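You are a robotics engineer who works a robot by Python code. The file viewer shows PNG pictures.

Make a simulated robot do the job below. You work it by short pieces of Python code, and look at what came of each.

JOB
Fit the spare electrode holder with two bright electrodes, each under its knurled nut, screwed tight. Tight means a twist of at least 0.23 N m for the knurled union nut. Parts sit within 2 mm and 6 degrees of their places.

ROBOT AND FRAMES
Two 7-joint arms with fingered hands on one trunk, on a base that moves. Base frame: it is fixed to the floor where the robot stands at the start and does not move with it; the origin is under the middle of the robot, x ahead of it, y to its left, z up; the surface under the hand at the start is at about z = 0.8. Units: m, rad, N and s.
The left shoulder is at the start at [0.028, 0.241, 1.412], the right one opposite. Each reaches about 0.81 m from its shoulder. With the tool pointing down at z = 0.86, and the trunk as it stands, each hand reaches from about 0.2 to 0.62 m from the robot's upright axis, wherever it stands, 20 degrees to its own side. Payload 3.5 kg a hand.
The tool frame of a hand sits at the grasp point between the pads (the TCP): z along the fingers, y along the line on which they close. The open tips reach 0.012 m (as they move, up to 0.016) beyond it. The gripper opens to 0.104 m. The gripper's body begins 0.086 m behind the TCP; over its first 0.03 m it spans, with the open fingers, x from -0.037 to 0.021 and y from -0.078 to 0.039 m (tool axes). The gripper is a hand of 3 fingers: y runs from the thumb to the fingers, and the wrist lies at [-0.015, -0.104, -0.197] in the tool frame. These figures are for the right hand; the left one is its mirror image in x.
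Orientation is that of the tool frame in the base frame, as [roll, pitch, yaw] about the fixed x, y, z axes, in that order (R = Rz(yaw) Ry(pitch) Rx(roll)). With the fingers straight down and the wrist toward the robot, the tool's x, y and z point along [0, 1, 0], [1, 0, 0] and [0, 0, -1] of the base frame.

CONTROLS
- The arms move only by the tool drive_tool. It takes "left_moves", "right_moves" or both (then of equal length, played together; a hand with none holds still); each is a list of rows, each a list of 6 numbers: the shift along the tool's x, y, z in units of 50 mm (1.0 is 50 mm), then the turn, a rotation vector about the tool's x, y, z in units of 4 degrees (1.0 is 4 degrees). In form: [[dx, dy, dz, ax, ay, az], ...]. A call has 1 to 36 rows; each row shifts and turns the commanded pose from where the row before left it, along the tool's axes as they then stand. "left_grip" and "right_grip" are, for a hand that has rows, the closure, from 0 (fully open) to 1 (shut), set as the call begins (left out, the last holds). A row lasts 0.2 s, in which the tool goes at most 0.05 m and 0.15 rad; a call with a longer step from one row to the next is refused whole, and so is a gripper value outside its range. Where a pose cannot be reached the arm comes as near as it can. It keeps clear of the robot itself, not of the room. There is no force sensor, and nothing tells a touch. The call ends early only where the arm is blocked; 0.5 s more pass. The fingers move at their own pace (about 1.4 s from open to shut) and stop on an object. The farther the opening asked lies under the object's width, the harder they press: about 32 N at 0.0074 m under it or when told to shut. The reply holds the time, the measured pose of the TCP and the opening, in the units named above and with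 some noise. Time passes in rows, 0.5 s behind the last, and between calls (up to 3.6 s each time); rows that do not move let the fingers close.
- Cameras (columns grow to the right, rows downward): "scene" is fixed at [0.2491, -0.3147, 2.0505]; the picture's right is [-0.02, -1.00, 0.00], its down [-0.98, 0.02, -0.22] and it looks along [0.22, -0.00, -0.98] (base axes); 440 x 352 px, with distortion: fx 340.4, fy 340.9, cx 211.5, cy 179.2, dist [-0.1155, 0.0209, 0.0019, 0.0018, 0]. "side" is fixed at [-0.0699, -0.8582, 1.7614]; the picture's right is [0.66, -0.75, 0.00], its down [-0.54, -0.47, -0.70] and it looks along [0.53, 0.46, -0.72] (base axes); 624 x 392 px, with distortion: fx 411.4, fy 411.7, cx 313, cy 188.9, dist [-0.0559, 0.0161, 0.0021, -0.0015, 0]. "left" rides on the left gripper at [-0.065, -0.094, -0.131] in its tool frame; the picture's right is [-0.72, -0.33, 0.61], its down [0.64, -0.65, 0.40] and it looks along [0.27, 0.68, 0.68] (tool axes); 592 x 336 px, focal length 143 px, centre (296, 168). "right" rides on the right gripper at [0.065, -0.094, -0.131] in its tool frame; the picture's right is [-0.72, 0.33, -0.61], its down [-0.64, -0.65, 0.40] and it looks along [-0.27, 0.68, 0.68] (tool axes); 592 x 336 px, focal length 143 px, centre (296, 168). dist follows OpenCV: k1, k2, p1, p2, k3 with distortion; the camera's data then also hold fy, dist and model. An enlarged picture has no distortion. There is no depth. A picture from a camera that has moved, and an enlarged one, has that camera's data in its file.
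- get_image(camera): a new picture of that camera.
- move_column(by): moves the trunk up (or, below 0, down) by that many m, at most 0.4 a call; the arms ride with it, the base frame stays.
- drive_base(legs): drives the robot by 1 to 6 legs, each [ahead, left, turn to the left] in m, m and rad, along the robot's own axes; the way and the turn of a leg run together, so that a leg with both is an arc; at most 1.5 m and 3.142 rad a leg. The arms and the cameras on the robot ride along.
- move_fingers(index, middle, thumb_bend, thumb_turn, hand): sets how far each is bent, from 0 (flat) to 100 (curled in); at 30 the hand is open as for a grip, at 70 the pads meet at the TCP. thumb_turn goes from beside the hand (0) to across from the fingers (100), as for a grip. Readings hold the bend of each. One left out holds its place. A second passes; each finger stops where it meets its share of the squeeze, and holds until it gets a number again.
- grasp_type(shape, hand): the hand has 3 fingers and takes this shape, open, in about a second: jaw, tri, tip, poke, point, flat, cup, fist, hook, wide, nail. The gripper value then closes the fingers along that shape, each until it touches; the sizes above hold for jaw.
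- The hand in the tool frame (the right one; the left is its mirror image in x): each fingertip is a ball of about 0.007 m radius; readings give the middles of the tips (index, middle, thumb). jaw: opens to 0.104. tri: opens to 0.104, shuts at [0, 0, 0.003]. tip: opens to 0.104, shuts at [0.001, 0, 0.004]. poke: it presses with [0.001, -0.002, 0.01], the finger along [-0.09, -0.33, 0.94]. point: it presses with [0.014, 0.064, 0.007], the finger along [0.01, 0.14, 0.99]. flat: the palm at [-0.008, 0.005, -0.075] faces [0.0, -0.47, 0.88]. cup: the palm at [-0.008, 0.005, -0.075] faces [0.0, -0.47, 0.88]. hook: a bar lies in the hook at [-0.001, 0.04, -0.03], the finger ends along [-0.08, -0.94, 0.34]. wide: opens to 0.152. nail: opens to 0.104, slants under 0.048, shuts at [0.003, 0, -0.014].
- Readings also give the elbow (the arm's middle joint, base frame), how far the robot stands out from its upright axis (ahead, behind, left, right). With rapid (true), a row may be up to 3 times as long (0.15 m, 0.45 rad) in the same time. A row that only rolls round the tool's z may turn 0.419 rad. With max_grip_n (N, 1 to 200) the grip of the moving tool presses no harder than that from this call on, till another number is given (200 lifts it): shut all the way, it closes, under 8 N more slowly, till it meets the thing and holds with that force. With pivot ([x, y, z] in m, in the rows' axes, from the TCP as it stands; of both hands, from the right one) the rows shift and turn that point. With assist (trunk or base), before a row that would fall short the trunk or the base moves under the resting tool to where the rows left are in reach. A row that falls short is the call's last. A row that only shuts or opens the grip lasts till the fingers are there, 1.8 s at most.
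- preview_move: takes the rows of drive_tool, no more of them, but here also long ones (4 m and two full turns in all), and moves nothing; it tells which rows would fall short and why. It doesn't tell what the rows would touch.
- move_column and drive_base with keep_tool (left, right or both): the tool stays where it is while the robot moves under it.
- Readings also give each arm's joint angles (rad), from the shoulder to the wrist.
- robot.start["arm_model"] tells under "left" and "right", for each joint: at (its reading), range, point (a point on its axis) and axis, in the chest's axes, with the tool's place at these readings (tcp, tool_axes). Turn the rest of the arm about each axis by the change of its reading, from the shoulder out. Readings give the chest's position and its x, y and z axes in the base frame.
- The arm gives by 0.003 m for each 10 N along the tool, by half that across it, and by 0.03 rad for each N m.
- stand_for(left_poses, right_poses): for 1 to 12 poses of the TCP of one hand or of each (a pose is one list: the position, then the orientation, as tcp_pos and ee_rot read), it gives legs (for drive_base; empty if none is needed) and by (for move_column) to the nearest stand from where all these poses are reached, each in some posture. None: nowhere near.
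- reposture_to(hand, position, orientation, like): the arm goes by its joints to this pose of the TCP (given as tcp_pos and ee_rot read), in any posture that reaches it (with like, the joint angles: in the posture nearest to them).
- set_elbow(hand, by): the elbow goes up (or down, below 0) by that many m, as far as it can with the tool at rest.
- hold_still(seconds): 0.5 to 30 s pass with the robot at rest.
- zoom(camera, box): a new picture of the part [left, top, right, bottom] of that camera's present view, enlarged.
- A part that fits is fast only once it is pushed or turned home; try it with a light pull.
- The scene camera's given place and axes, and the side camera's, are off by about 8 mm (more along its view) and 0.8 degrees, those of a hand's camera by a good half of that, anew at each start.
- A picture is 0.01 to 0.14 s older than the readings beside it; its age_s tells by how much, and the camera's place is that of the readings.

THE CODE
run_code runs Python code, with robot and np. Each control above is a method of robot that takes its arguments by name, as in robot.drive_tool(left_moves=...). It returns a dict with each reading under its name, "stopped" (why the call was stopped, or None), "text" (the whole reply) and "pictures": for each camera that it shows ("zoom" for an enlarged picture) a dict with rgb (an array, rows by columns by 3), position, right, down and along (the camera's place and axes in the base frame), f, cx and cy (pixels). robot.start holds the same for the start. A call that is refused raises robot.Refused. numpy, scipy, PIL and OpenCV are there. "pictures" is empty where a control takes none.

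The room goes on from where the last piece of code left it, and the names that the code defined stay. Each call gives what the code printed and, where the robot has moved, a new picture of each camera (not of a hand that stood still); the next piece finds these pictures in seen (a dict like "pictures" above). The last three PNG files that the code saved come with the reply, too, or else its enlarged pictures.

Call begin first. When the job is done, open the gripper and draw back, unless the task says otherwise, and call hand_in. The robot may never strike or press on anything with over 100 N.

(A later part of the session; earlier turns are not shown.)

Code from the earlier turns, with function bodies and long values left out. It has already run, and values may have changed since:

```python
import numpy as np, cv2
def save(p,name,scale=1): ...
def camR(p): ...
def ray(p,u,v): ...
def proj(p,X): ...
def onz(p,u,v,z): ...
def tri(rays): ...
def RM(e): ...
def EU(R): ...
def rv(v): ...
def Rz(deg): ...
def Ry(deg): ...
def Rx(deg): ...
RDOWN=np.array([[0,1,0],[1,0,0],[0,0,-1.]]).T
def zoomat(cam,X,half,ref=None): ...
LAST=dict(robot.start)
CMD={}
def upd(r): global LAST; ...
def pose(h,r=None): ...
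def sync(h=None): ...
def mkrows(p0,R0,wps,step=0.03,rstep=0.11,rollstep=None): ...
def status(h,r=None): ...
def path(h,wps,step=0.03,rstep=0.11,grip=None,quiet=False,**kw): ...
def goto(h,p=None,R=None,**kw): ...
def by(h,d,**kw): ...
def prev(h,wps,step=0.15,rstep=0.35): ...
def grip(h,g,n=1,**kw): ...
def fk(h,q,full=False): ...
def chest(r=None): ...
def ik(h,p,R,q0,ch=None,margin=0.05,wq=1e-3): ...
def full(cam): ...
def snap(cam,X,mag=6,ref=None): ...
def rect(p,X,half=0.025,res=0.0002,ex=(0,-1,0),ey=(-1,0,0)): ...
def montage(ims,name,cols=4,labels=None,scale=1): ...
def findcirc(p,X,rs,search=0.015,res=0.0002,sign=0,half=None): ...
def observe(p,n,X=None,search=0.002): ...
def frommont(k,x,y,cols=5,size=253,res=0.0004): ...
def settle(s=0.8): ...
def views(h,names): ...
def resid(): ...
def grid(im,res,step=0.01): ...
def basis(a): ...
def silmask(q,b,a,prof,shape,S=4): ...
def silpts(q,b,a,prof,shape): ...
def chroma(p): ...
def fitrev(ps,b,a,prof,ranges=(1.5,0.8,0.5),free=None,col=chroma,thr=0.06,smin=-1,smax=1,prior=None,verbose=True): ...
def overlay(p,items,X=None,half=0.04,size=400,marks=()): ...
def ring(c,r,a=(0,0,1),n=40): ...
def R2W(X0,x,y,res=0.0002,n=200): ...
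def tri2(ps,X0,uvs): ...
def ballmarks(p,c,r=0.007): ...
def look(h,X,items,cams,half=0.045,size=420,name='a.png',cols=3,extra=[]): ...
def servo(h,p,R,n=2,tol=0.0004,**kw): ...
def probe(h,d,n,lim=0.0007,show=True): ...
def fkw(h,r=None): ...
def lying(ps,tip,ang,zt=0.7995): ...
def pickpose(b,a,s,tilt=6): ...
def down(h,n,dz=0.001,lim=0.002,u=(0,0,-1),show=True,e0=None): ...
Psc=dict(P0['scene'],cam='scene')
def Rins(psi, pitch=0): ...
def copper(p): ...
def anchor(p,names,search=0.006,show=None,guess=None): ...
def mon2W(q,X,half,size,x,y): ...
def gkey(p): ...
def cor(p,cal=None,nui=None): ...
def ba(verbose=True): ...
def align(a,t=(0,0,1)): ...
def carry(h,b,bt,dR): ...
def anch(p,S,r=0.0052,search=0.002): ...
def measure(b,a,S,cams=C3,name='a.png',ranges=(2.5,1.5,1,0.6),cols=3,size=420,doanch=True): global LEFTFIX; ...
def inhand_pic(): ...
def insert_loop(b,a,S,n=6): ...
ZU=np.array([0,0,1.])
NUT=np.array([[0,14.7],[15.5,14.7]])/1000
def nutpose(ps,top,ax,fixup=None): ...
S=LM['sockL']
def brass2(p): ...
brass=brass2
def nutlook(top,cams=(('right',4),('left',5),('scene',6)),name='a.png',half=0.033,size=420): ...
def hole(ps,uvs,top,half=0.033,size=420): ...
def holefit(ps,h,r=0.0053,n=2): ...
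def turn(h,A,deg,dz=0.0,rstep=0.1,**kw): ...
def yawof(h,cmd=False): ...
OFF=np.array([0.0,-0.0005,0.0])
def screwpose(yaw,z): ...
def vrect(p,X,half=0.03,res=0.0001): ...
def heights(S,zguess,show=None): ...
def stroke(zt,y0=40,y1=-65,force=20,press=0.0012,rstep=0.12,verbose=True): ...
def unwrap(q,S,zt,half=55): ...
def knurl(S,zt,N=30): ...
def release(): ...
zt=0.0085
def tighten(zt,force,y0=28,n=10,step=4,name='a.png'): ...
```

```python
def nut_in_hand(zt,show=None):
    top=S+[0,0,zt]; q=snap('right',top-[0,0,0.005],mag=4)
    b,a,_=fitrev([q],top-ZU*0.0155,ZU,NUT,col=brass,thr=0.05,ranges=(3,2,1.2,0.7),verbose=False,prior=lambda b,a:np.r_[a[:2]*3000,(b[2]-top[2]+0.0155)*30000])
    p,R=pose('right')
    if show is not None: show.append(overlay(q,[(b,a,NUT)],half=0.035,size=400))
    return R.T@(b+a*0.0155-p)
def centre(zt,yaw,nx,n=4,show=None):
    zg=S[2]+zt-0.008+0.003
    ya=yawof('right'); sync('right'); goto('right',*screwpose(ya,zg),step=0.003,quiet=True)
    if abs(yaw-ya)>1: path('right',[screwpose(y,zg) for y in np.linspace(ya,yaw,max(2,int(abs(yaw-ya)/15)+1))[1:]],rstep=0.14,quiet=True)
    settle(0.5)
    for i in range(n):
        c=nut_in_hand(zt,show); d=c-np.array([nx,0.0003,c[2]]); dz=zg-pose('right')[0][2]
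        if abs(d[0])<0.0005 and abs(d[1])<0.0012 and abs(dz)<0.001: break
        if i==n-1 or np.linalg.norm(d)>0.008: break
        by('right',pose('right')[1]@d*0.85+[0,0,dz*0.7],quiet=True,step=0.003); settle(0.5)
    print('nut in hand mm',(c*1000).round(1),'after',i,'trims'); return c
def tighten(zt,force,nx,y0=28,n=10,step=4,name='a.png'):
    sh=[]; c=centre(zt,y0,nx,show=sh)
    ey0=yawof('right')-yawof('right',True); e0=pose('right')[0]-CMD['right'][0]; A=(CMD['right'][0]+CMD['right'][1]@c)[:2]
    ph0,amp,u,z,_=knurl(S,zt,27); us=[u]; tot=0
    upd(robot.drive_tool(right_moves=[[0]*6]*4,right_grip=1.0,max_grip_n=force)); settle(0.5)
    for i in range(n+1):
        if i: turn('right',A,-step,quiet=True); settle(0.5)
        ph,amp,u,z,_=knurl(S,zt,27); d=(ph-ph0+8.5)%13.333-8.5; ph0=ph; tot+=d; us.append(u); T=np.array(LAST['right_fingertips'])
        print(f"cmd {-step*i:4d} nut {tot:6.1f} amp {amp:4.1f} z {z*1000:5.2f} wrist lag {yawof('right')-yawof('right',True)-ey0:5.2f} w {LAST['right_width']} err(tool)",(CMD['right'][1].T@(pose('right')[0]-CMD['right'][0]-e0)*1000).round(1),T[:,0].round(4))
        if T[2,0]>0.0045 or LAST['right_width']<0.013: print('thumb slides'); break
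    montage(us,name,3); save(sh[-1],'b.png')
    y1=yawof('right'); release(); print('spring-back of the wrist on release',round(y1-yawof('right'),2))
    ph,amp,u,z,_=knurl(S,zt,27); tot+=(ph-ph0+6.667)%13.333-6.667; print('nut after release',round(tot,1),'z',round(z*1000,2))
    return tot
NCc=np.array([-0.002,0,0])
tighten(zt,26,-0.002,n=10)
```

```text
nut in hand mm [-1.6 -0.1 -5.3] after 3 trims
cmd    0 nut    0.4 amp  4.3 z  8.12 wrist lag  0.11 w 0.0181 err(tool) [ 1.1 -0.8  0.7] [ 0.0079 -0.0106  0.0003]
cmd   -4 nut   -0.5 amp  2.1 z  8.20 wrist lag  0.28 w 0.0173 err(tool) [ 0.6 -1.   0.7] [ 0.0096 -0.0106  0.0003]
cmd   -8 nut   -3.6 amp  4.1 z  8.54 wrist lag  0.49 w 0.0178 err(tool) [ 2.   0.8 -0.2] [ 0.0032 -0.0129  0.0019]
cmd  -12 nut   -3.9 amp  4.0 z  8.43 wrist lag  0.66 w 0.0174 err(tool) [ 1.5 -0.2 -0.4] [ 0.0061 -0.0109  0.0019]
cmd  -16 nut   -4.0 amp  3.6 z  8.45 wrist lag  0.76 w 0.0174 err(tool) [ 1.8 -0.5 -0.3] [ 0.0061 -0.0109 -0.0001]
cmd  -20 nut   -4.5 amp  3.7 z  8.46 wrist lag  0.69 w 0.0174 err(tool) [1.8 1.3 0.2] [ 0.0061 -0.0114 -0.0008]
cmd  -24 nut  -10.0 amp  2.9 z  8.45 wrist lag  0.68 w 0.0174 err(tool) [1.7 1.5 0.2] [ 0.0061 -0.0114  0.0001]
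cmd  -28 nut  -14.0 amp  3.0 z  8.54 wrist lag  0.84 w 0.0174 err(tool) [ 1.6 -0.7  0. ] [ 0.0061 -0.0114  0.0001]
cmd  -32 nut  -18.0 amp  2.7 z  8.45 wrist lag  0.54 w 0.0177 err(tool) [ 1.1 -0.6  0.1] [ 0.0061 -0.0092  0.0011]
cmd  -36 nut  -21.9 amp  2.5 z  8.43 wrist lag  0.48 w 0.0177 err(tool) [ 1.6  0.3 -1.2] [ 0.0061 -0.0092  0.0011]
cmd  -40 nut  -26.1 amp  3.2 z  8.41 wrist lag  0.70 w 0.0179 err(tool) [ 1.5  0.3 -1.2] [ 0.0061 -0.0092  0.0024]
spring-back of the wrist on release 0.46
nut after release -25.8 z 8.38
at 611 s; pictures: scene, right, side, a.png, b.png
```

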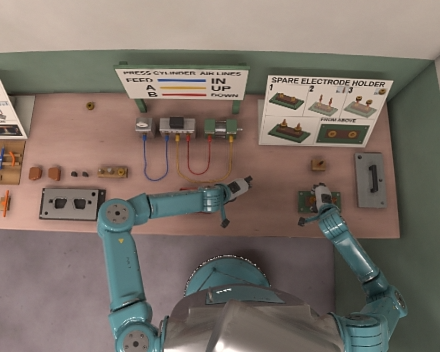

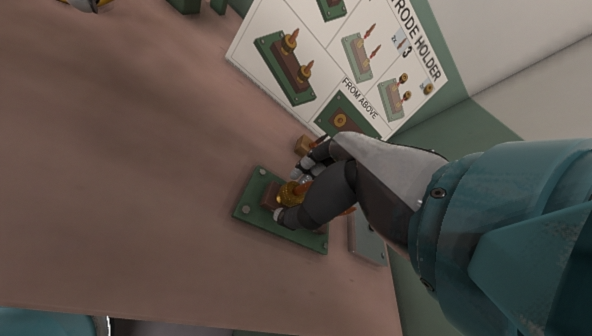

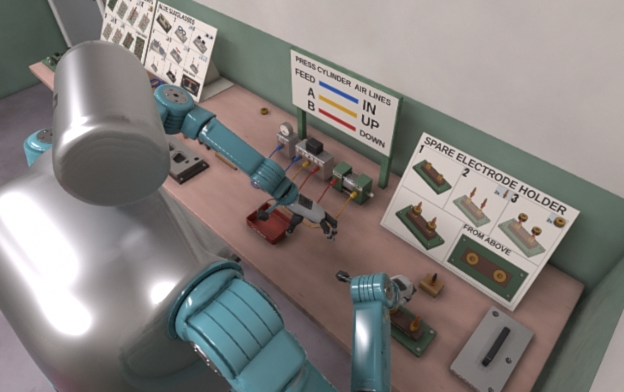

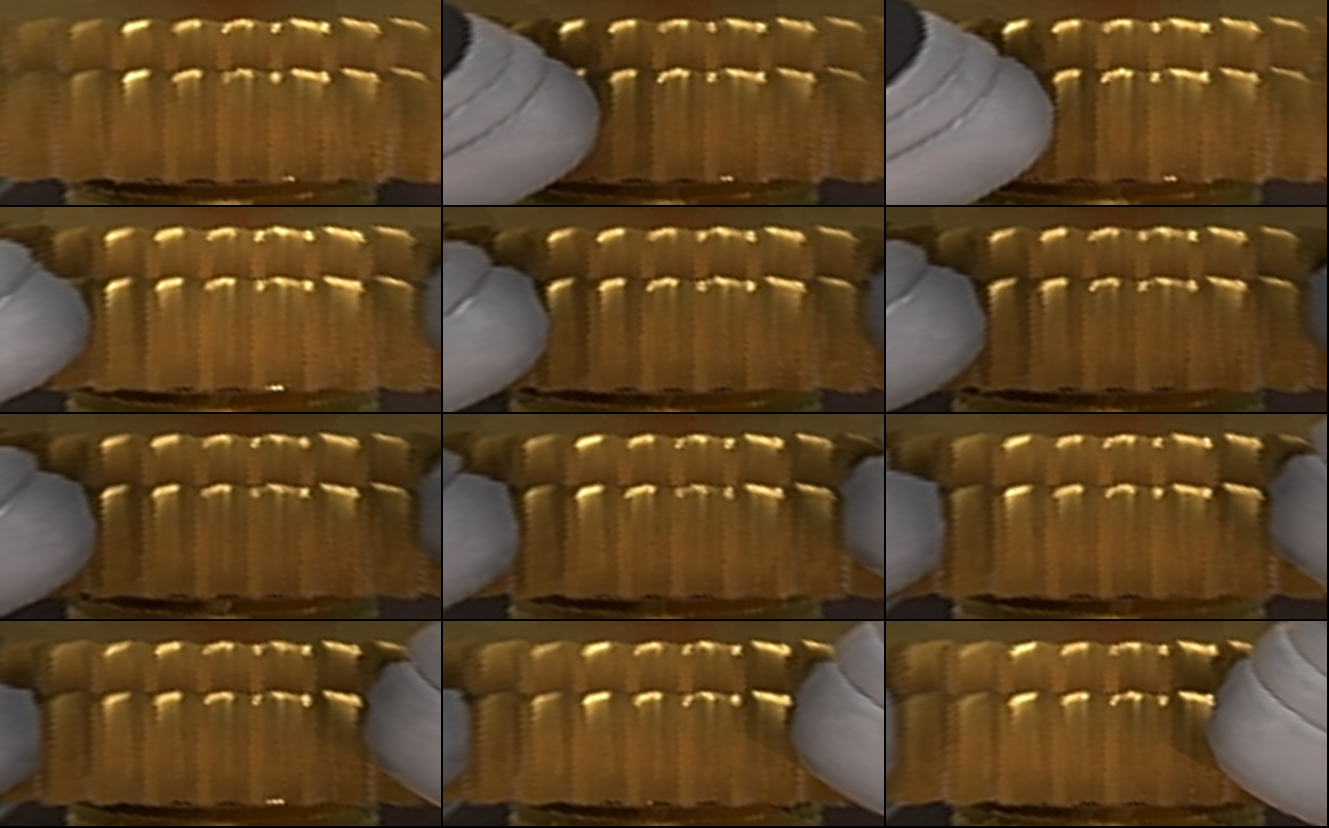

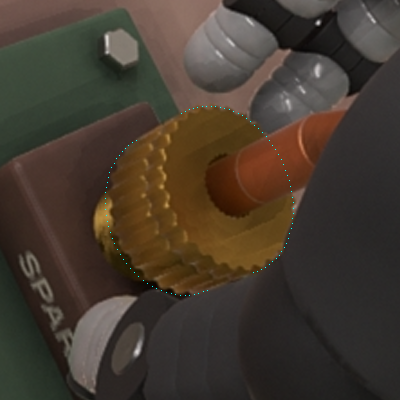

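```python
tighten(0.0084,27,-0.002,n=11)
```

```text
nut in hand mm [-1.5  0.8 -4.5] after 2 trims
cmd    0 nut    0.6 amp  4.8 z  8.17 wrist lag  0.00 w 0.0224 err(tool) [ 1.2 -0.5  1.1] [ 0.0057 -0.0121  0.0002]
cmd   -4 nut    0.6 amp  3.7 z  8.37 wrist lag  0.33 w 0.0196 err(tool) [ 0.5 -0.5  0.9] [ 0.0065 -0.0112  0.0002]
cmd   -8 nut    0.3 amp  3.8 z  8.36 wrist lag  0.27 w 0.0193 err(tool) [ 0.7 -0.5  0.9] [ 0.0057 -0.0112 -0.0012]
cmd  -12 nut   -0.4 amp  3.7 z  8.39 wrist lag  0.48 w 0.0194 err(tool) [ 0.9 -0.6  0.8] [ 0.006  -0.0112 -0.0026]
cmd  -16 nut   -2.6 amp  3.8 z  8.45 wrist lag  0.53 w 0.0193 err(tool) [ 0.3 -0.7  0.8] [ 0.006  -0.011  -0.0011]
cmd  -20 nut   -6.4 amp  3.8 z  8.47 wrist lag  0.46 w 0.0191 err(tool) [-0.9 -2.2 -0.5] [ 0.0062 -0.0124 -0.0003]
cmd  -24 nut  -12.7 amp  3.6 z  8.43 wrist lag  0.57 w 0.0193 err(tool) [-1.5 -2.2 -0.2] [ 0.0053 -0.0124  0.0008]
cmd  -28 nut  -15.1 amp  3.6 z  8.44 wrist lag  0.33 w 0.019 err(tool) [-1.6 -2.  -0.4] [ 0.0065 -0.0109  0.0002]
cmd  -32 nut  -17.0 amp  3.5 z  8.43 wrist lag  0.89 w 0.019 err(tool) [-1.5 -2.  -0.3] [ 0.0065 -0.0109  0.0002]
cmd  -36 nut  -20.1 amp  3.4 z  8.42 wrist lag  0.76 w 0.0193 err(tool) [-1.4 -2.1 -0.3] [ 0.0065 -0.0109 -0.0006]
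cmd  -40 nut  -23.6 amp  3.0 z  8.39 wrist lag  0.58 w 0.0192 err(tool) [-1.6 -2.  -0.3] [ 0.0065 -0.0109 -0.0006]
cmd  -44 nut  -27.5 amp  3.1 z  8.40 wrist lag  0.57 w 0.0192 err(tool) [-1.7 -2.1 -0.3] [ 0.0065 -0.0109 -0.0006]
spring-back of the wrist on release 0.63
nut after release -26.6 z 8.33
at 633 s; pictures: scene, right, side, a.png, b.png
```

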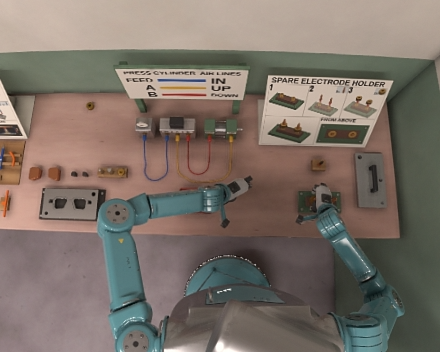

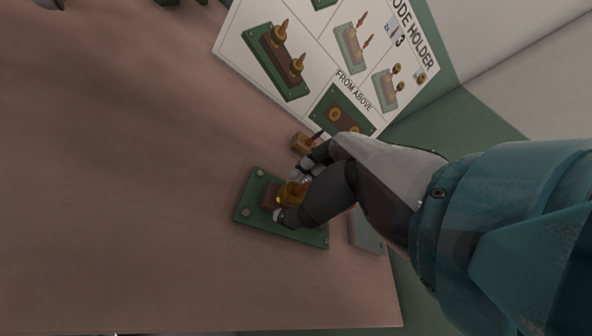

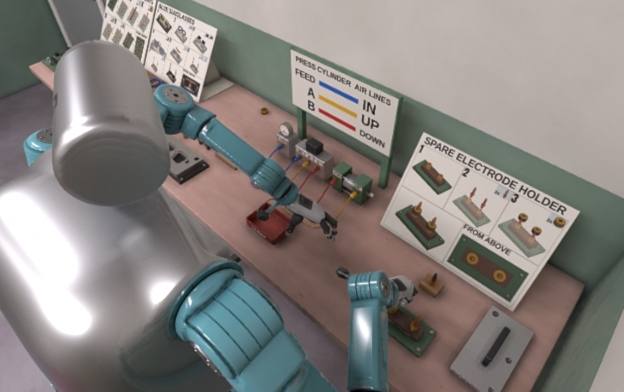

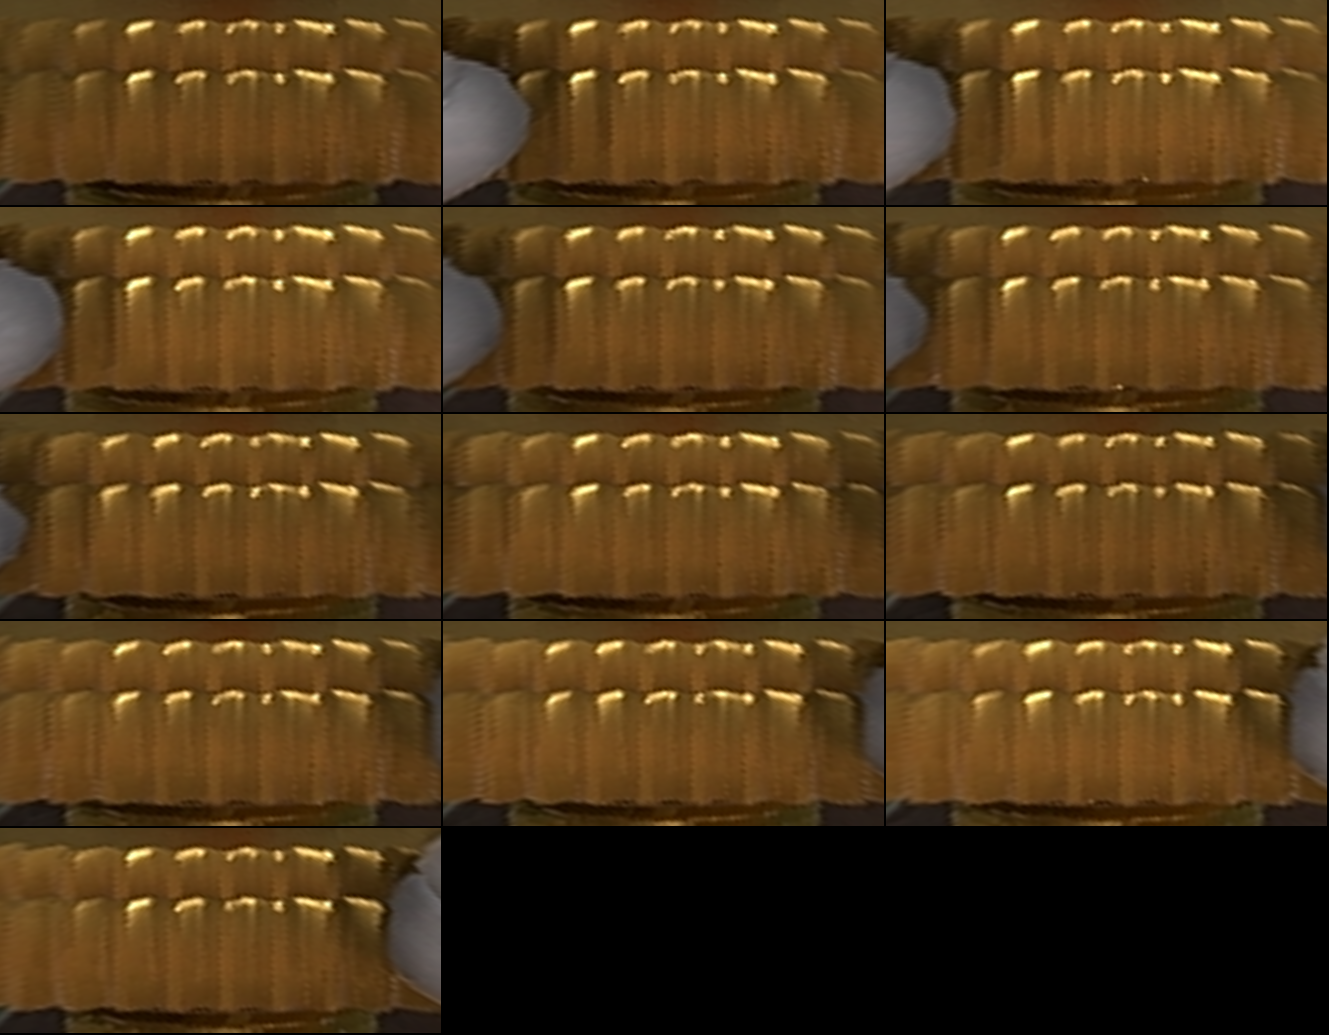

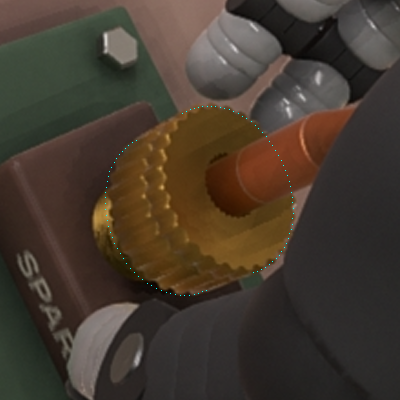

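```python
sync('right'); by('right',[0,0,0.085],step=0.015)
path('right',[([0.42,-0.55,0.97],RDOWN)]); 
if LAST['right_elbow'][2]>1.08: upd(robot.set_elbow(hand='right',by=-0.06))
goto('left',[0.42,-0.15,0.97],Rz(-20)@RDOWN); settle()
N2=np.array([0.8274,0.1718,0.816])
pa=snap('scene',N2+[0,-0.07,0.03],mag=3); pb=snap('side',N2+[0,-0.1,0.05],mag=3)
save(pa,'a.png',2); save(pb,'b.png',2); print(LAST['stands out'])
```

```text
t=634.6 right p=[ 0.4265 -0.6815  0.9363] e=[179.7  -0.3  73.9] w=0.0447 q=[ 0.24  0.75 -0.38  2.22  0.28 -1.56  0.92] | err mm [-0.2 -0.6 -1.4] deg [0. 0. 0.]
t=636.1 right p=[ 0.4216 -0.5498  0.97  ] e=[-179.6    0.4   90.1] w=0.0447 q=[ 0.48  0.49 -0.65  2.27  0.23 -1.77  0.8 ] | err mm [1.6 0.2 0. ] deg [-0.4   0.43  0.07]
t=638.6 left p=[ 0.4202 -0.1504  0.9721] e=[179.7   0.3  69.8] w=0.099 q=[ 1.51  1.23 -1.82  2.25  0.74 -0.86  0.99] | err mm [ 0.2 -0.4  2.1] deg [-0.36 -0.15 -0.16]
[0.498, 0.24, 0.581, 0.44]
at 639 s; pictures: scene, right, left, side, a.png, b.png
```

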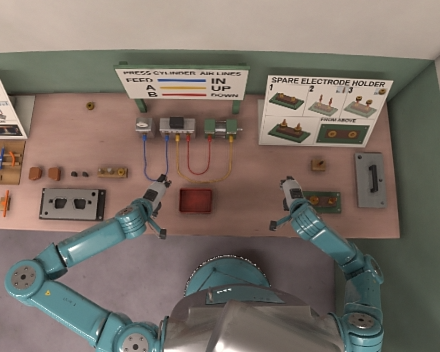

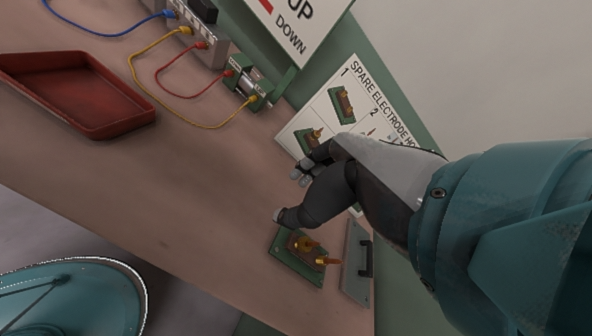

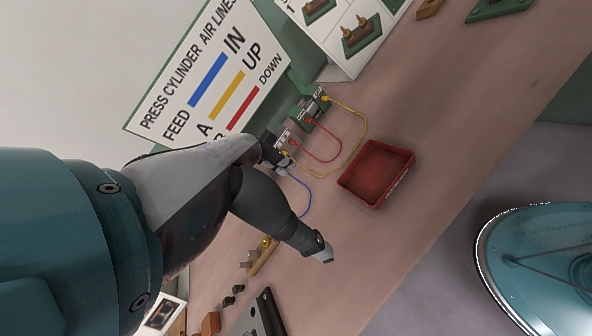

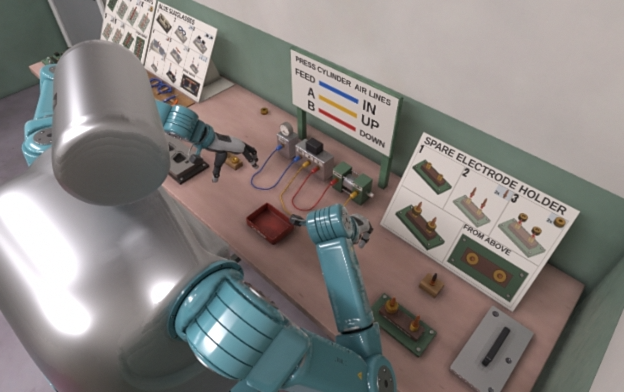

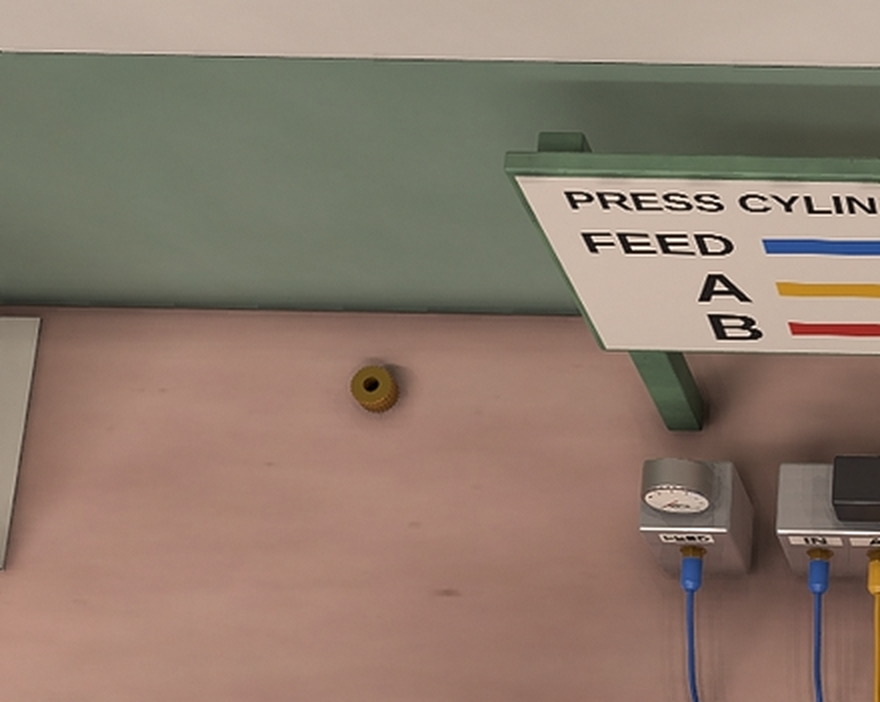

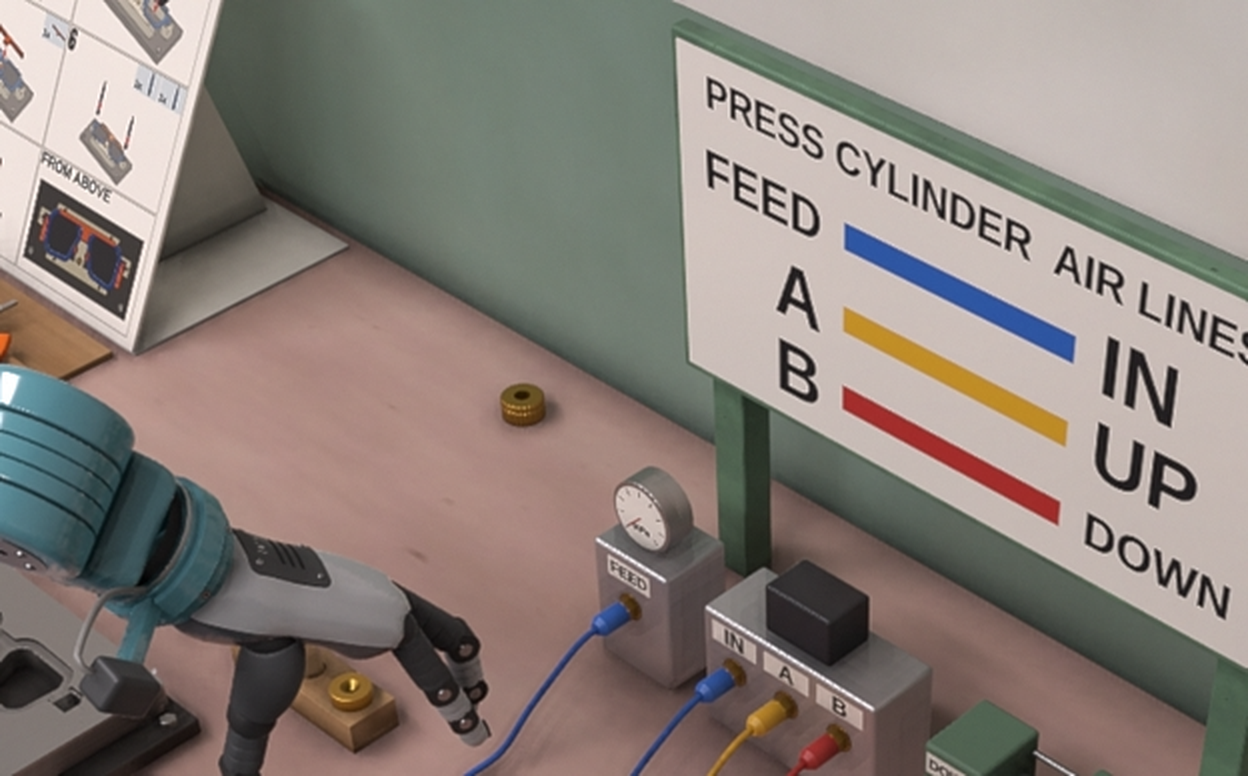

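```python
A_,B_=cor(pa),cor(pb)
for n,u,v in [('sign top-left',(507,170),(675,37)),('sign bottom-left',(602,350),(690,362)),('gauge top',(678,465),(655,467)),('board foot back',(40,318),(348,245)),('board foot front',(4,568),(135,352)),('nut',(372,385),(522,395))]:
    print(n,tri([ray(A_,u[0]/2,u[1]/2),ray(B_,v[0]/2,v[1]/2)]))
print('back edge',onz(A_,372/2,313/2,0.8),onz(A_,40/2,306/2,0.8))
print('front edge',[onz(cor(Psc),*uv,0.8).round(3) for uv in [(60,231),(120,232),(180,234)]])
cp,cR=chest(); base=np.array(LAST['robot x, y, heading']); rel=cp-np.array([base[0],base[1],0])
for h,bx,by_,hd,yw in [('right',0.08,0.2,50,30),('right',0.08,0.2,50,0),('right',0.08,0.25,40,20),('right',0.1,0.3,30,10),('left',0.08,0.05,-45,-20),('left',0.08,0.05,-45,0),('left',0.08,0.0,-35,-10),('left',0.06,0.1,-55,-20)]:
    ch=(np.array([bx,by_,0])+Rz(hd)@rel,Rz(hd)@cR); out=[]
    q=np.array([1.0,0.3,-0.8,1.2,0,-1.0,0.5])
    for z in (0.9,0.812):
        q,e=ik(h,[N2[0],N2[1],z],Rz(yw)@RDOWN,q,ch); out.append(round(float(e),3))
    pts=ch[0]+fk(h,q,True)[2]@ch[1].T
    print(h,bx,by_,hd,yw,out,q.round(2),'sh',pts[1].round(2),'elbow',pts[3].round(2),'wrist',pts[5].round(2))
```

```text
sign top-left (array([ 0.789 , -0.0232,  1.1526]), array([0.0005, 0.0005]))
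sign bottom-left (array([ 0.7853, -0.0258,  0.9532]), array([0.0013, 0.0013]))
gauge top (array([ 0.709 , -0.0729,  0.9444]), array([0.0012, 0.0012]))
board foot back (array([0.8878, 0.4172, 0.8061]), array([0.0002, 0.0002]))
board foot front (array([0.6982, 0.4222, 0.8073]), array([0.0003, 0.0003]))
nut (array([0.8261, 0.1704, 0.8196]), array([0.0003, 0.0003]))
back edge [0.891  0.1819 0.8   ] [0.9001 0.4219 0.8   ]
front edge [array([0.33 , 0.259, 0.8  ]), array([0.325, 0.027, 0.8  ]), array([ 0.317, -0.196,  0.8  ])]
right 0.08 0.2 50 30 [0.0, 0.0] [ 0.26  0.68  0.23  1.1   0.68 -0.87 -0.14] sh [0.29 0.08 1.27] elbow [0.48 0.01 1.05] wrist [0.74 0.11 1.01]
right 0.08 0.2 50 0 [0.0, 0.0] [ 0.27  0.67  0.08  1.21  0.22 -1.    0.72] sh [0.29 0.08 1.27] elbow [0.48 0.02 1.05] wrist [0.72 0.16 1.01]
right 0.08 0.25 40 20 [0.0, 0.0] [ 0.46  0.68 -0.09  1.01  0.61 -0.81  0.09] sh [0.27 0.1  1.27] elbow [0.48 0.03 1.06] wrist [0.73 0.12 1.01]
right 0.1 0.3 30 10 [0.0, 0.0] [ 0.6   0.64 -0.37  0.99  0.52 -0.81  0.36] sh [0.26 0.12 1.27] elbow [0.47 0.04 1.07] wrist [0.73 0.14 1.01]
left 0.08 0.05 -45 -20 [0.0, 0.0] [ 0.22  0.65  0.34  1.13  0.61 -0.89 -0.11] sh [0.29 0.19 1.27] elbow [0.46 0.28 1.04] wrist [0.73 0.22 1.01]
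left 0.08 0.05 -45 0 [0.0, 0.0] [ 0.21  0.67  0.2   1.21  0.32 -0.94  0.52] sh [0.29 0.19 1.27] elbow [0.46 0.28 1.05] wrist [0.72 0.19 1.01]
left 0.08 0.0 -35 -10 [0.0, 0.0] [ 0.45  0.68 -0.03  0.98  0.57 -0.81  0.14] sh [0.26 0.17 1.27] elbow [0.46 0.26 1.06] wrist [0.73 0.2  1.01]
left 0.06 0.1 -55 -20 [0.0, 0.0] [ 0.1   0.66  0.53  1.14  0.59 -0.89 -0.07] sh [0.29 0.2  1.27] elbow [0.46 0.29 1.04] wrist [0.73 0.22 1.01]
at 639 s; pictures: none, as the robot has not moved
```

```python
goto('left',[0.36,-0.16,1.0],RDOWN)
r=upd(robot.set_elbow(hand='left',by=-0.2)); print(r['left_elbow'],r['stands out'])
r=upd(robot.drive_base(legs=[[0.0,0.66,0]])); print(r['stopped'],r['robot x, y, heading'])
if not r['stopped']:
    r=upd(robot.drive_base(legs=[[0,0,np.radians(42)]])); print(r['stopped'],r['robot x, y, heading'])
settle(1.0); sync(); status('right'); status('left'); print(LAST['stands out'])
```

```text
t=640.8 left p=[ 0.3724 -0.158   0.9934] e=[179.9   0.   86.5] w=0.099 q=[ 1.49  1.23 -1.78  2.51  0.59 -1.25  1.42] | err mm [12.4  2.  -6.6] deg [-0.   -0.09 -3.48]
[0.1105, 0.0422, 1.0497] [0.487, 0.24, 0.509, 0.443]
None [0.0038, 0.265, -0.006]
None [0.0016, 0.2623, 0.729]
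t=650.3 right p=[0.4207 0.4298 0.9685] e=[-179.6    0.3  132. ] w=0.0447 q=[ 0.49  0.5  -0.66  2.27  0.24 -1.77  0.82] | err mm [0. 0. 0.] deg [0. 0. 0.]
t=650.3 left p=[0.1221 0.6897 0.9928] e=[180.    0.1 128.3] w=0.099 q=[ 0.22  0.74 -0.3   2.51  0.47 -1.69  0.7 ] | err mm [0. 0. 0.] deg [0. 0. 0.]
[0.487, 0.24, 0.51, 0.443]
at 650 s; pictures: scene, right, left, side
```

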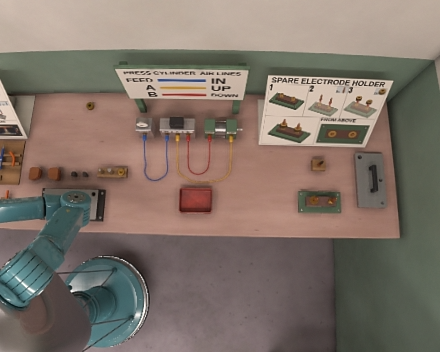

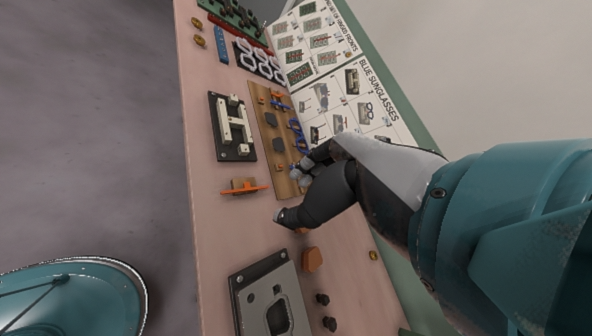

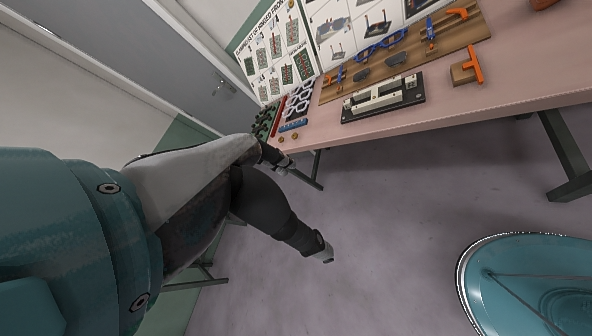

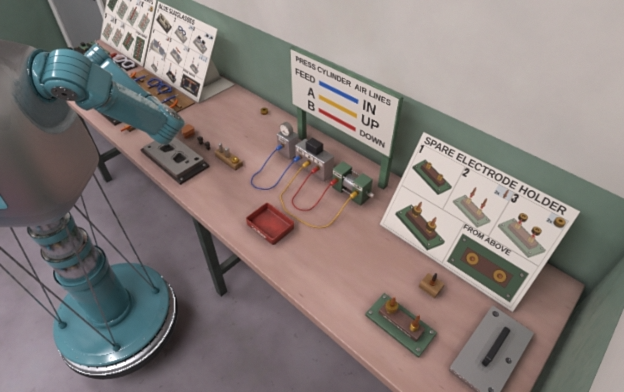

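```python
r=upd(robot.drive_base(legs=[[0.052,-0.047,0]])); print(r['stopped'],r['robot x, y, heading']); settle(1.0); sync()
RN=Rz(25)@RDOWN; N2=np.array([0.8265,0.171,0.816])
wps=[([0.62,0.27,0.95],RN),(N2+[-0.05,-0.01,0.08],RN)]
r=prev('right',wps+[(N2+[0,0,0.06],RN),(N2+[0,0,-0.005],RN)],step=0.05,rstep=0.14)
if 'every row' in r['text']:
    path('right',wps,step=0.025,grip=0.55,max_grip_n=15); settle(1.0); print(LAST['right_elbow'],LAST['right_fingertips'])
    ps=[snap(c,N2,mag=m) for c,m in (('right',6),('side',6),('scene',6))]
    montage([overlay(q,[(N2-[0,0,0.0155],ZU,NUT)],half=0.03,size=420,marks=[ring(N2,0.0054)]) for q in ps],'a.png',3)
```

```text
None [0.0704, 0.2659, 0.726]
every row is in reach
right fingertips at the last pose, as now bent (base frame): [[0.85, 0.189, 0.807], [0.857, 0.173, 0.807], [0.798, 0.158, 0.808]]
t=656.5 right p=[0.7797 0.1605 0.8945] e=[-179.9   -0.1  115. ] w=0.046 q=[ 0.08  1.05 -0.03  1.52  0.85 -0.91  0.33] | err mm [ 3.2 -0.5 -1.5] deg [ 0.07  0.13 -0.01]
[0.4613, -0.0564, 1.1198] [[0.0056, 0.0293, 0.0038], [-0.0114, 0.03, 0.0038], [-0.0001, -0.0307, 0.0029]]
at 657 s; pictures: scene, right, left, side, a.png
```

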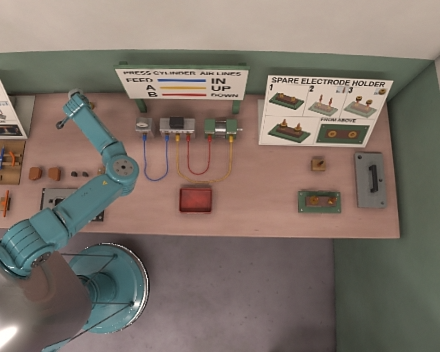

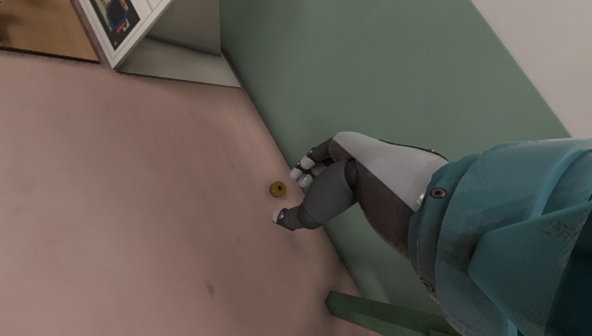

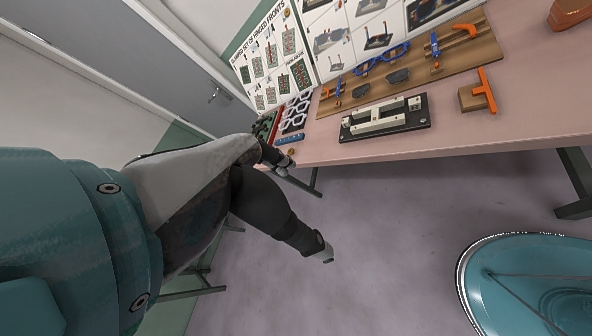

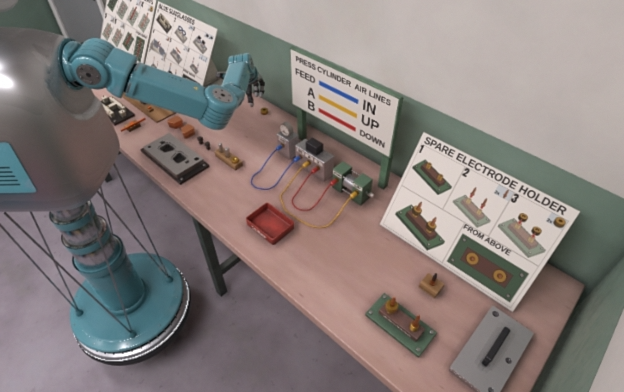

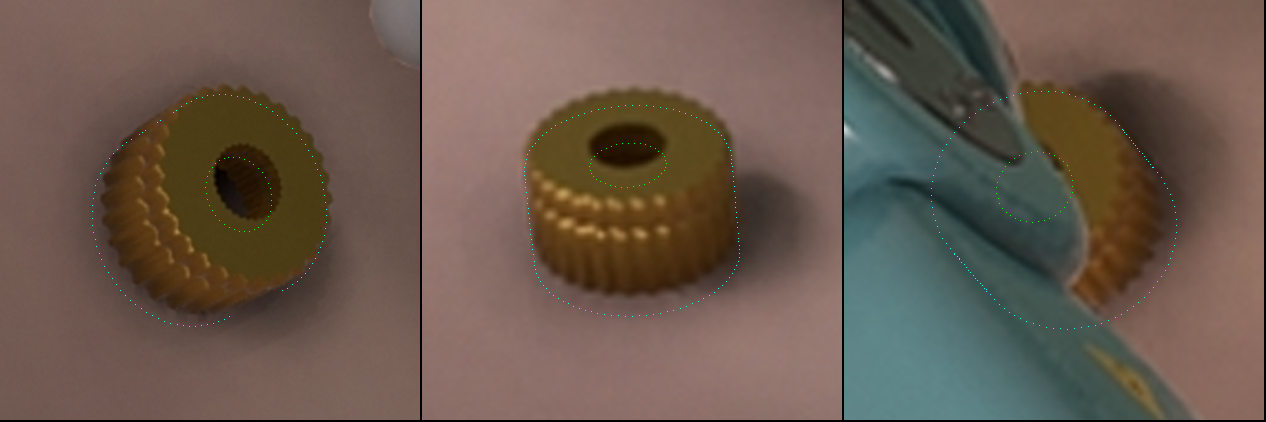

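```python
f=findcirc(ps[0],np.r_[N2[:2],0.8155],[0.0054],search=0.004); N2=f['X']; print(N2)
NC=np.array([-0.0025,0.0005,0]); tn=np.r_[N2[:2],0.812]-RN@NC
goto('right',tn+[-0.008,0,0.06],step=0.015); settle(0.5)
servo('right',tn+[0,0,0.03],RN,n=2,step=0.01)
q=snap('right',N2,mag=5); f=findcirc(q,N2,[0.0054],search=0.004); print(f['X'],(f['X']-N2)*1000)
pb=snap('side',N2+[0.02,0,0.05],mag=5)
montage([f['im'],q['rgb'],pb['rgb']],'a.png',2)
```

```text
[0.8293 0.1718 0.8155]
t=658.7 right p=[0.8194 0.1738 0.8699] e=[-179.8   -0.1  115.1] w=0.046 q=[ 0.35  0.93 -0.17  1.23  0.86 -0.87  0.15] | err mm [-0.4 -0.1 -2.1] deg [0.02 0.24 0.11]
servo right: p=[0.827  0.1731 0.8417] miss mm [-0.8 -0.8 -0.3] deg [ 0.03 -0.21 -0.06] q=[ 0.4   0.88 -0.2   1.09  0.86 -0.79  0.07]
[0.8303 0.1719 0.8155] [1.05  0.075 0.   ]
at 662 s; pictures: scene, right, side, a.png
```

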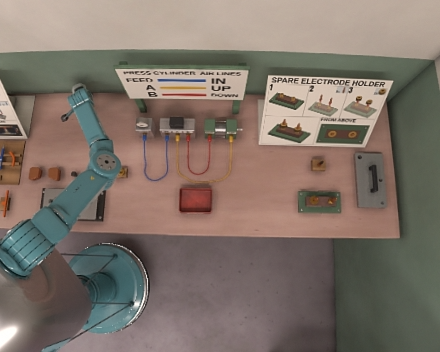

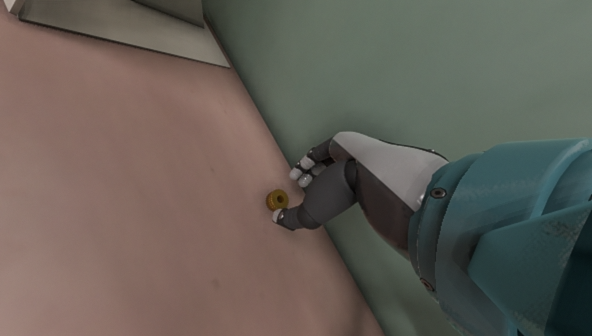

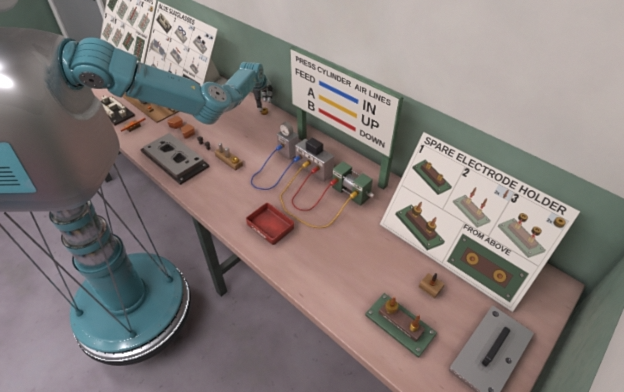

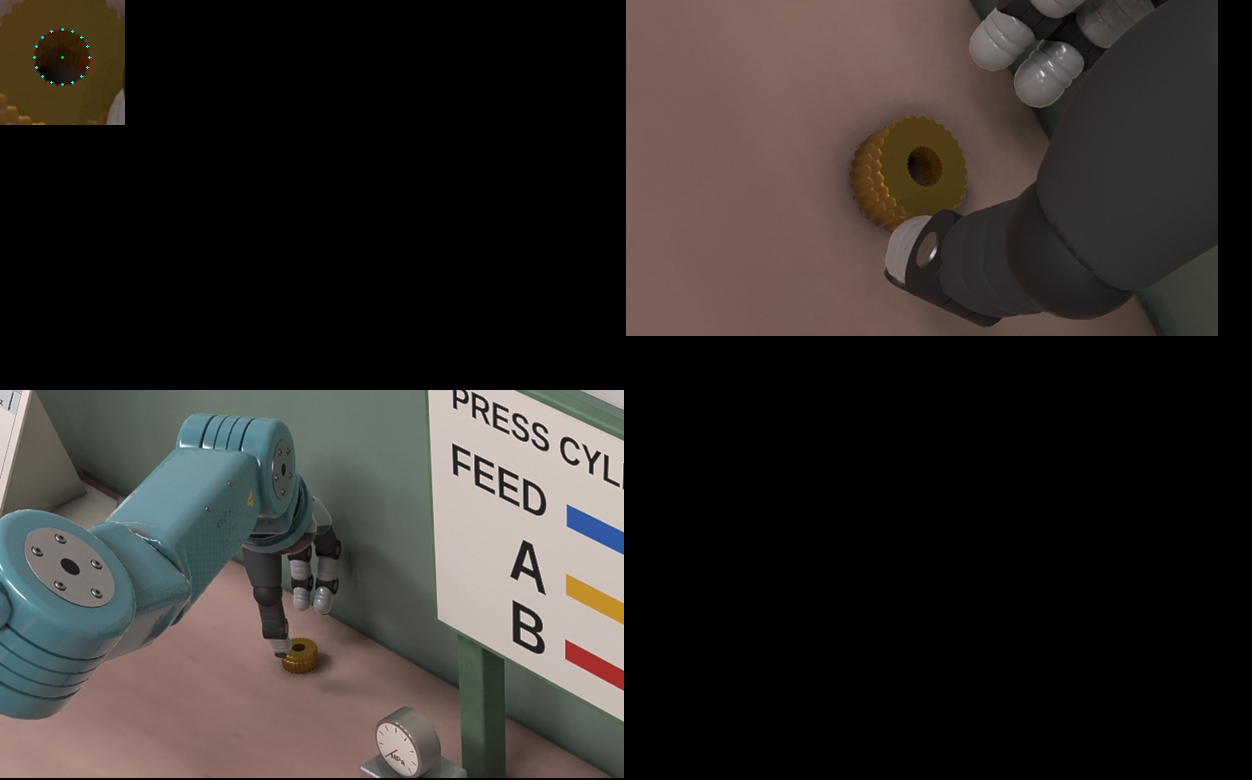

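```python
N2=np.array([0.8298,0.1718,0.8155]); tn=np.r_[N2[:2],0.812]-RN@NC
servo('right',tn+[0,0,0.008],RN,n=2,step=0.006)
e0=pose('right')[0]-CMD['right'][0]
by('right',[0,0,-0.005],step=0.003); hit=down('right',6,lim=0.0016,e0=e0)
zc=pose('right')[0][2]; lag=(pose('right')[0]-CMD['right'][0]-e0)[2]; print(hit,zc,lag)
by('right',[0,0,max(lag,0)+0.0003]); settle(0.5)
grip('right',1.0,n=6,max_grip_n=15); settle(0.8); status('right')
by('right',[0,0,0.025],step=0.006); settle(0.8); status('right'); print(LAST['right_fingertips'])
p,R=pose('right'); top=p+R@np.array([-0.003,0.0,-0.004])
ps=[snap(c,top,mag=m) for c,m in (('right',5),('side',6))]
montage([overlay(q,[(top-ZU*NUT[1,0],ZU,NUT)],half=0.035,size=500,marks=[ring(top,0.0054)]) for q in ps],'a.png',2)
```

```text
servo right: p=[0.8283 0.1738 0.8201] miss mm [ 0.  -0.1  0.1] deg [ 0.04 -0.21 -0.01] q=[ 0.43  0.83 -0.22  1.    0.86 -0.74  0.01]
t=665.0 right p=[0.8289 0.1726 0.8151] e=[179.9   0.1 115. ] w=0.046 q=[ 0.43  0.83 -0.22  0.98  0.87 -0.72 -0.  ] | err mm [ 0.3 -1.2 -1. ] deg [-0.01  0.02  0.02]
[0.8297 0.1745 0.8144] lag mm [1.4 0.7 0.2] w 0.046 [ 0.  -0.1  0. ]
[0.8284 0.1739 0.812 ] lag mm [ 0.1  0.1 -1.1] w 0.046 [ 0.  -0.1  0. ]
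[0.8282 0.1741 0.8122] lag mm [-0.1  0.3  0.1] w 0.0461 [ 0.  -0.1  0. ]
[0.8283 0.1743 0.8122] lag mm [-0.   0.5  1. ] w 0.0464 [ 0.  -0.1  0. ]
[0.8286 0.1745 0.8121] lag mm [0.3 0.7 2. ] w 0.0462 [-0.  -0.1 -0. ]
True 0.8121 0.0020000000000000018
t=670.5 right p=[0.8285 0.1738 0.8122] e=[179.9   0.  115. ] w=0.0462 q=[ 0.44  0.82 -0.22  0.96  0.87 -0.72 -0.01] | err mm [-0.1  0.  -1.2] deg [0.04 0.05 0.02]
t=672.9 right p=[0.8298 0.1734 0.8131] e=[179.9   0.  115. ] w=0.0181 q=[ 0.44  0.82 -0.22  0.97  0.87 -0.72 -0.01] | err mm [ 1.2 -0.4 -0.3] deg [ 0.07 -0.01  0.02]
  tips [[0.005, 0.0163, 0.0039], [-0.0109, 0.0146, 0.0041], [-0.001, -0.0191, 0.0022]] bend [63.0, 64.0, 62.0, 100.0]
t=673.7 right p=[0.8297 0.1731 0.813 ] e=[179.9   0.  115. ] w=0.017 q=[ 0.44  0.82 -0.22  0.97  0.87 -0.72 -0.01] | err mm [ 1.1 -0.7 -0.4] deg [ 0.07 -0.01  0.02]
t=675.2 right p=[0.8287 0.1737 0.837 ] e=[179.9   0.1 115. ] w=0.0154 q=[ 0.41  0.86 -0.2   1.07  0.86 -0.78  0.05] | err mm [ 0.1 -0.1 -1.4] deg [-0.04 -0.05  0.02]
t=676.0 right p=[0.8285 0.1735 0.8371] e=[179.9   0.  115. ] w=0.0155 q=[ 0.41  0.86 -0.2   1.07  0.86 -0.78  0.05] | err mm [-0.1 -0.3 -1.3] deg [ 0.07 -0.01  0.02]
[[0.0071, 0.0173, 0.0052], [-0.0115, 0.0141, 0.0041], [0.0002, -0.0189, 0.0032]]
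at 676 s; pictures: scene, right, side, a.png
```

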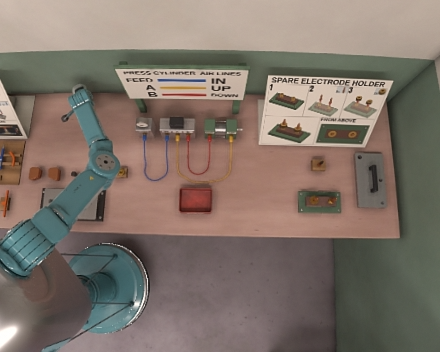

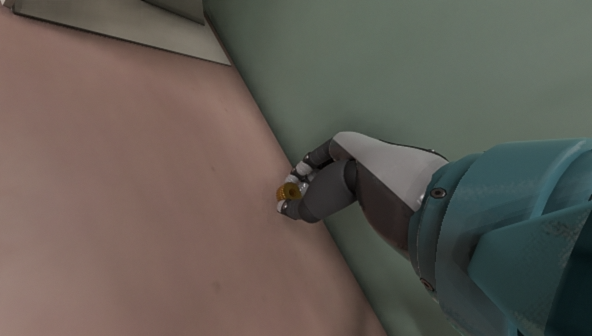

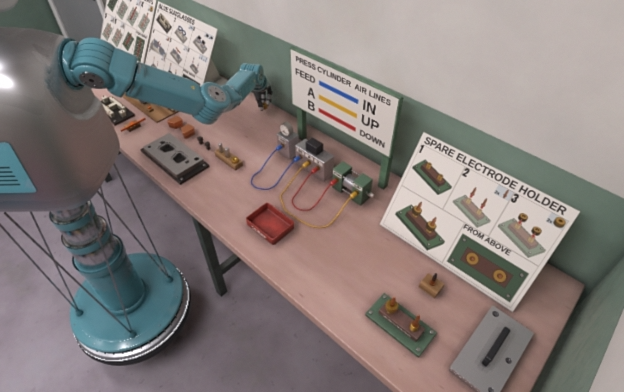

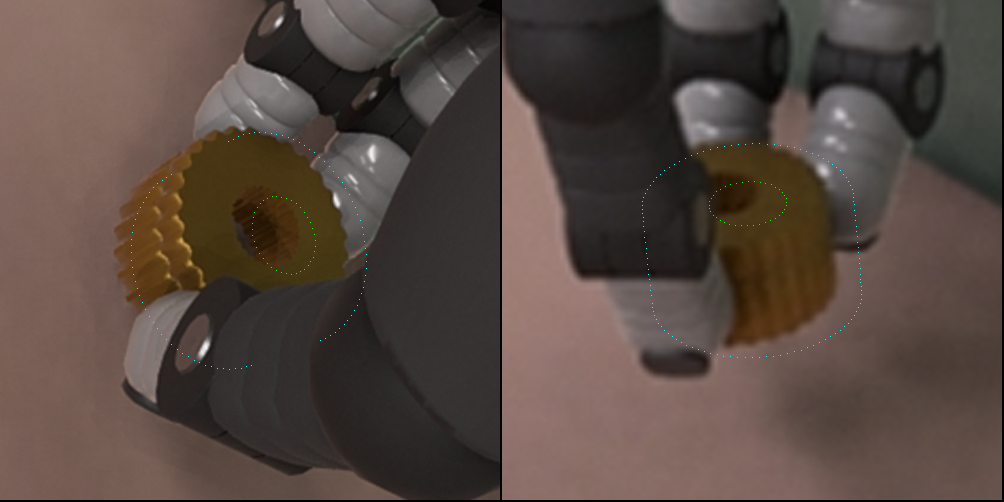

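```python
by('right',[0,0,-0.0235],step=0.008); 
grip('right',0.55,n=4,max_grip_n=10); 
by('right',[0,0,0.02],step=0.008); settle(0.8)
q=snap('right',N2,mag=5); f=findcirc(q,N2,[0.0054],search=0.007); print(f['X'],(f['X']-N2)*1000,f['r'])
pb=snap('side',N2+[0.0,0,0.01],mag=6)
montage([f['im'],q['rgb'],pb['rgb']],'a.png',2)
```

```text
t=677.0 right p=[0.8287 0.1729 0.8134] e=[179.9   0.  115. ] w=0.0155 q=[ 0.43  0.82 -0.22  0.98  0.87 -0.72 -0.01] | err mm [ 0.1 -0.9 -1.5] deg [0.04 0.05 0.02]
t=679.0 right p=[0.8287 0.1731 0.8138] e=[179.9   0.  115. ] w=0.0467 q=[ 0.43  0.82 -0.22  0.98  0.87 -0.72 -0.  ] | err mm [ 0.1 -0.7 -1.1] deg [ 0.07 -0.01  0.02]
  tips [[0.0059, 0.0307, 0.0046], [-0.0121, 0.0294, 0.0042], [0.0002, -0.0313, 0.0033]] bend [52.0, 52.0, 52.0, 100.0]
t=680.0 right p=[0.8296 0.1741 0.8355] e=[179.9   0.1 115. ] w=0.0467 q=[ 0.41  0.86 -0.2   1.06  0.86 -0.78  0.05] | err mm [1.  0.3 0.6] deg [-0.04 -0.05  0.02]
[0.8295 0.1729 0.8155] [-0.275  1.1    0.   ] 0.00555
at 681 s; pictures: scene, right, side, a.png
```

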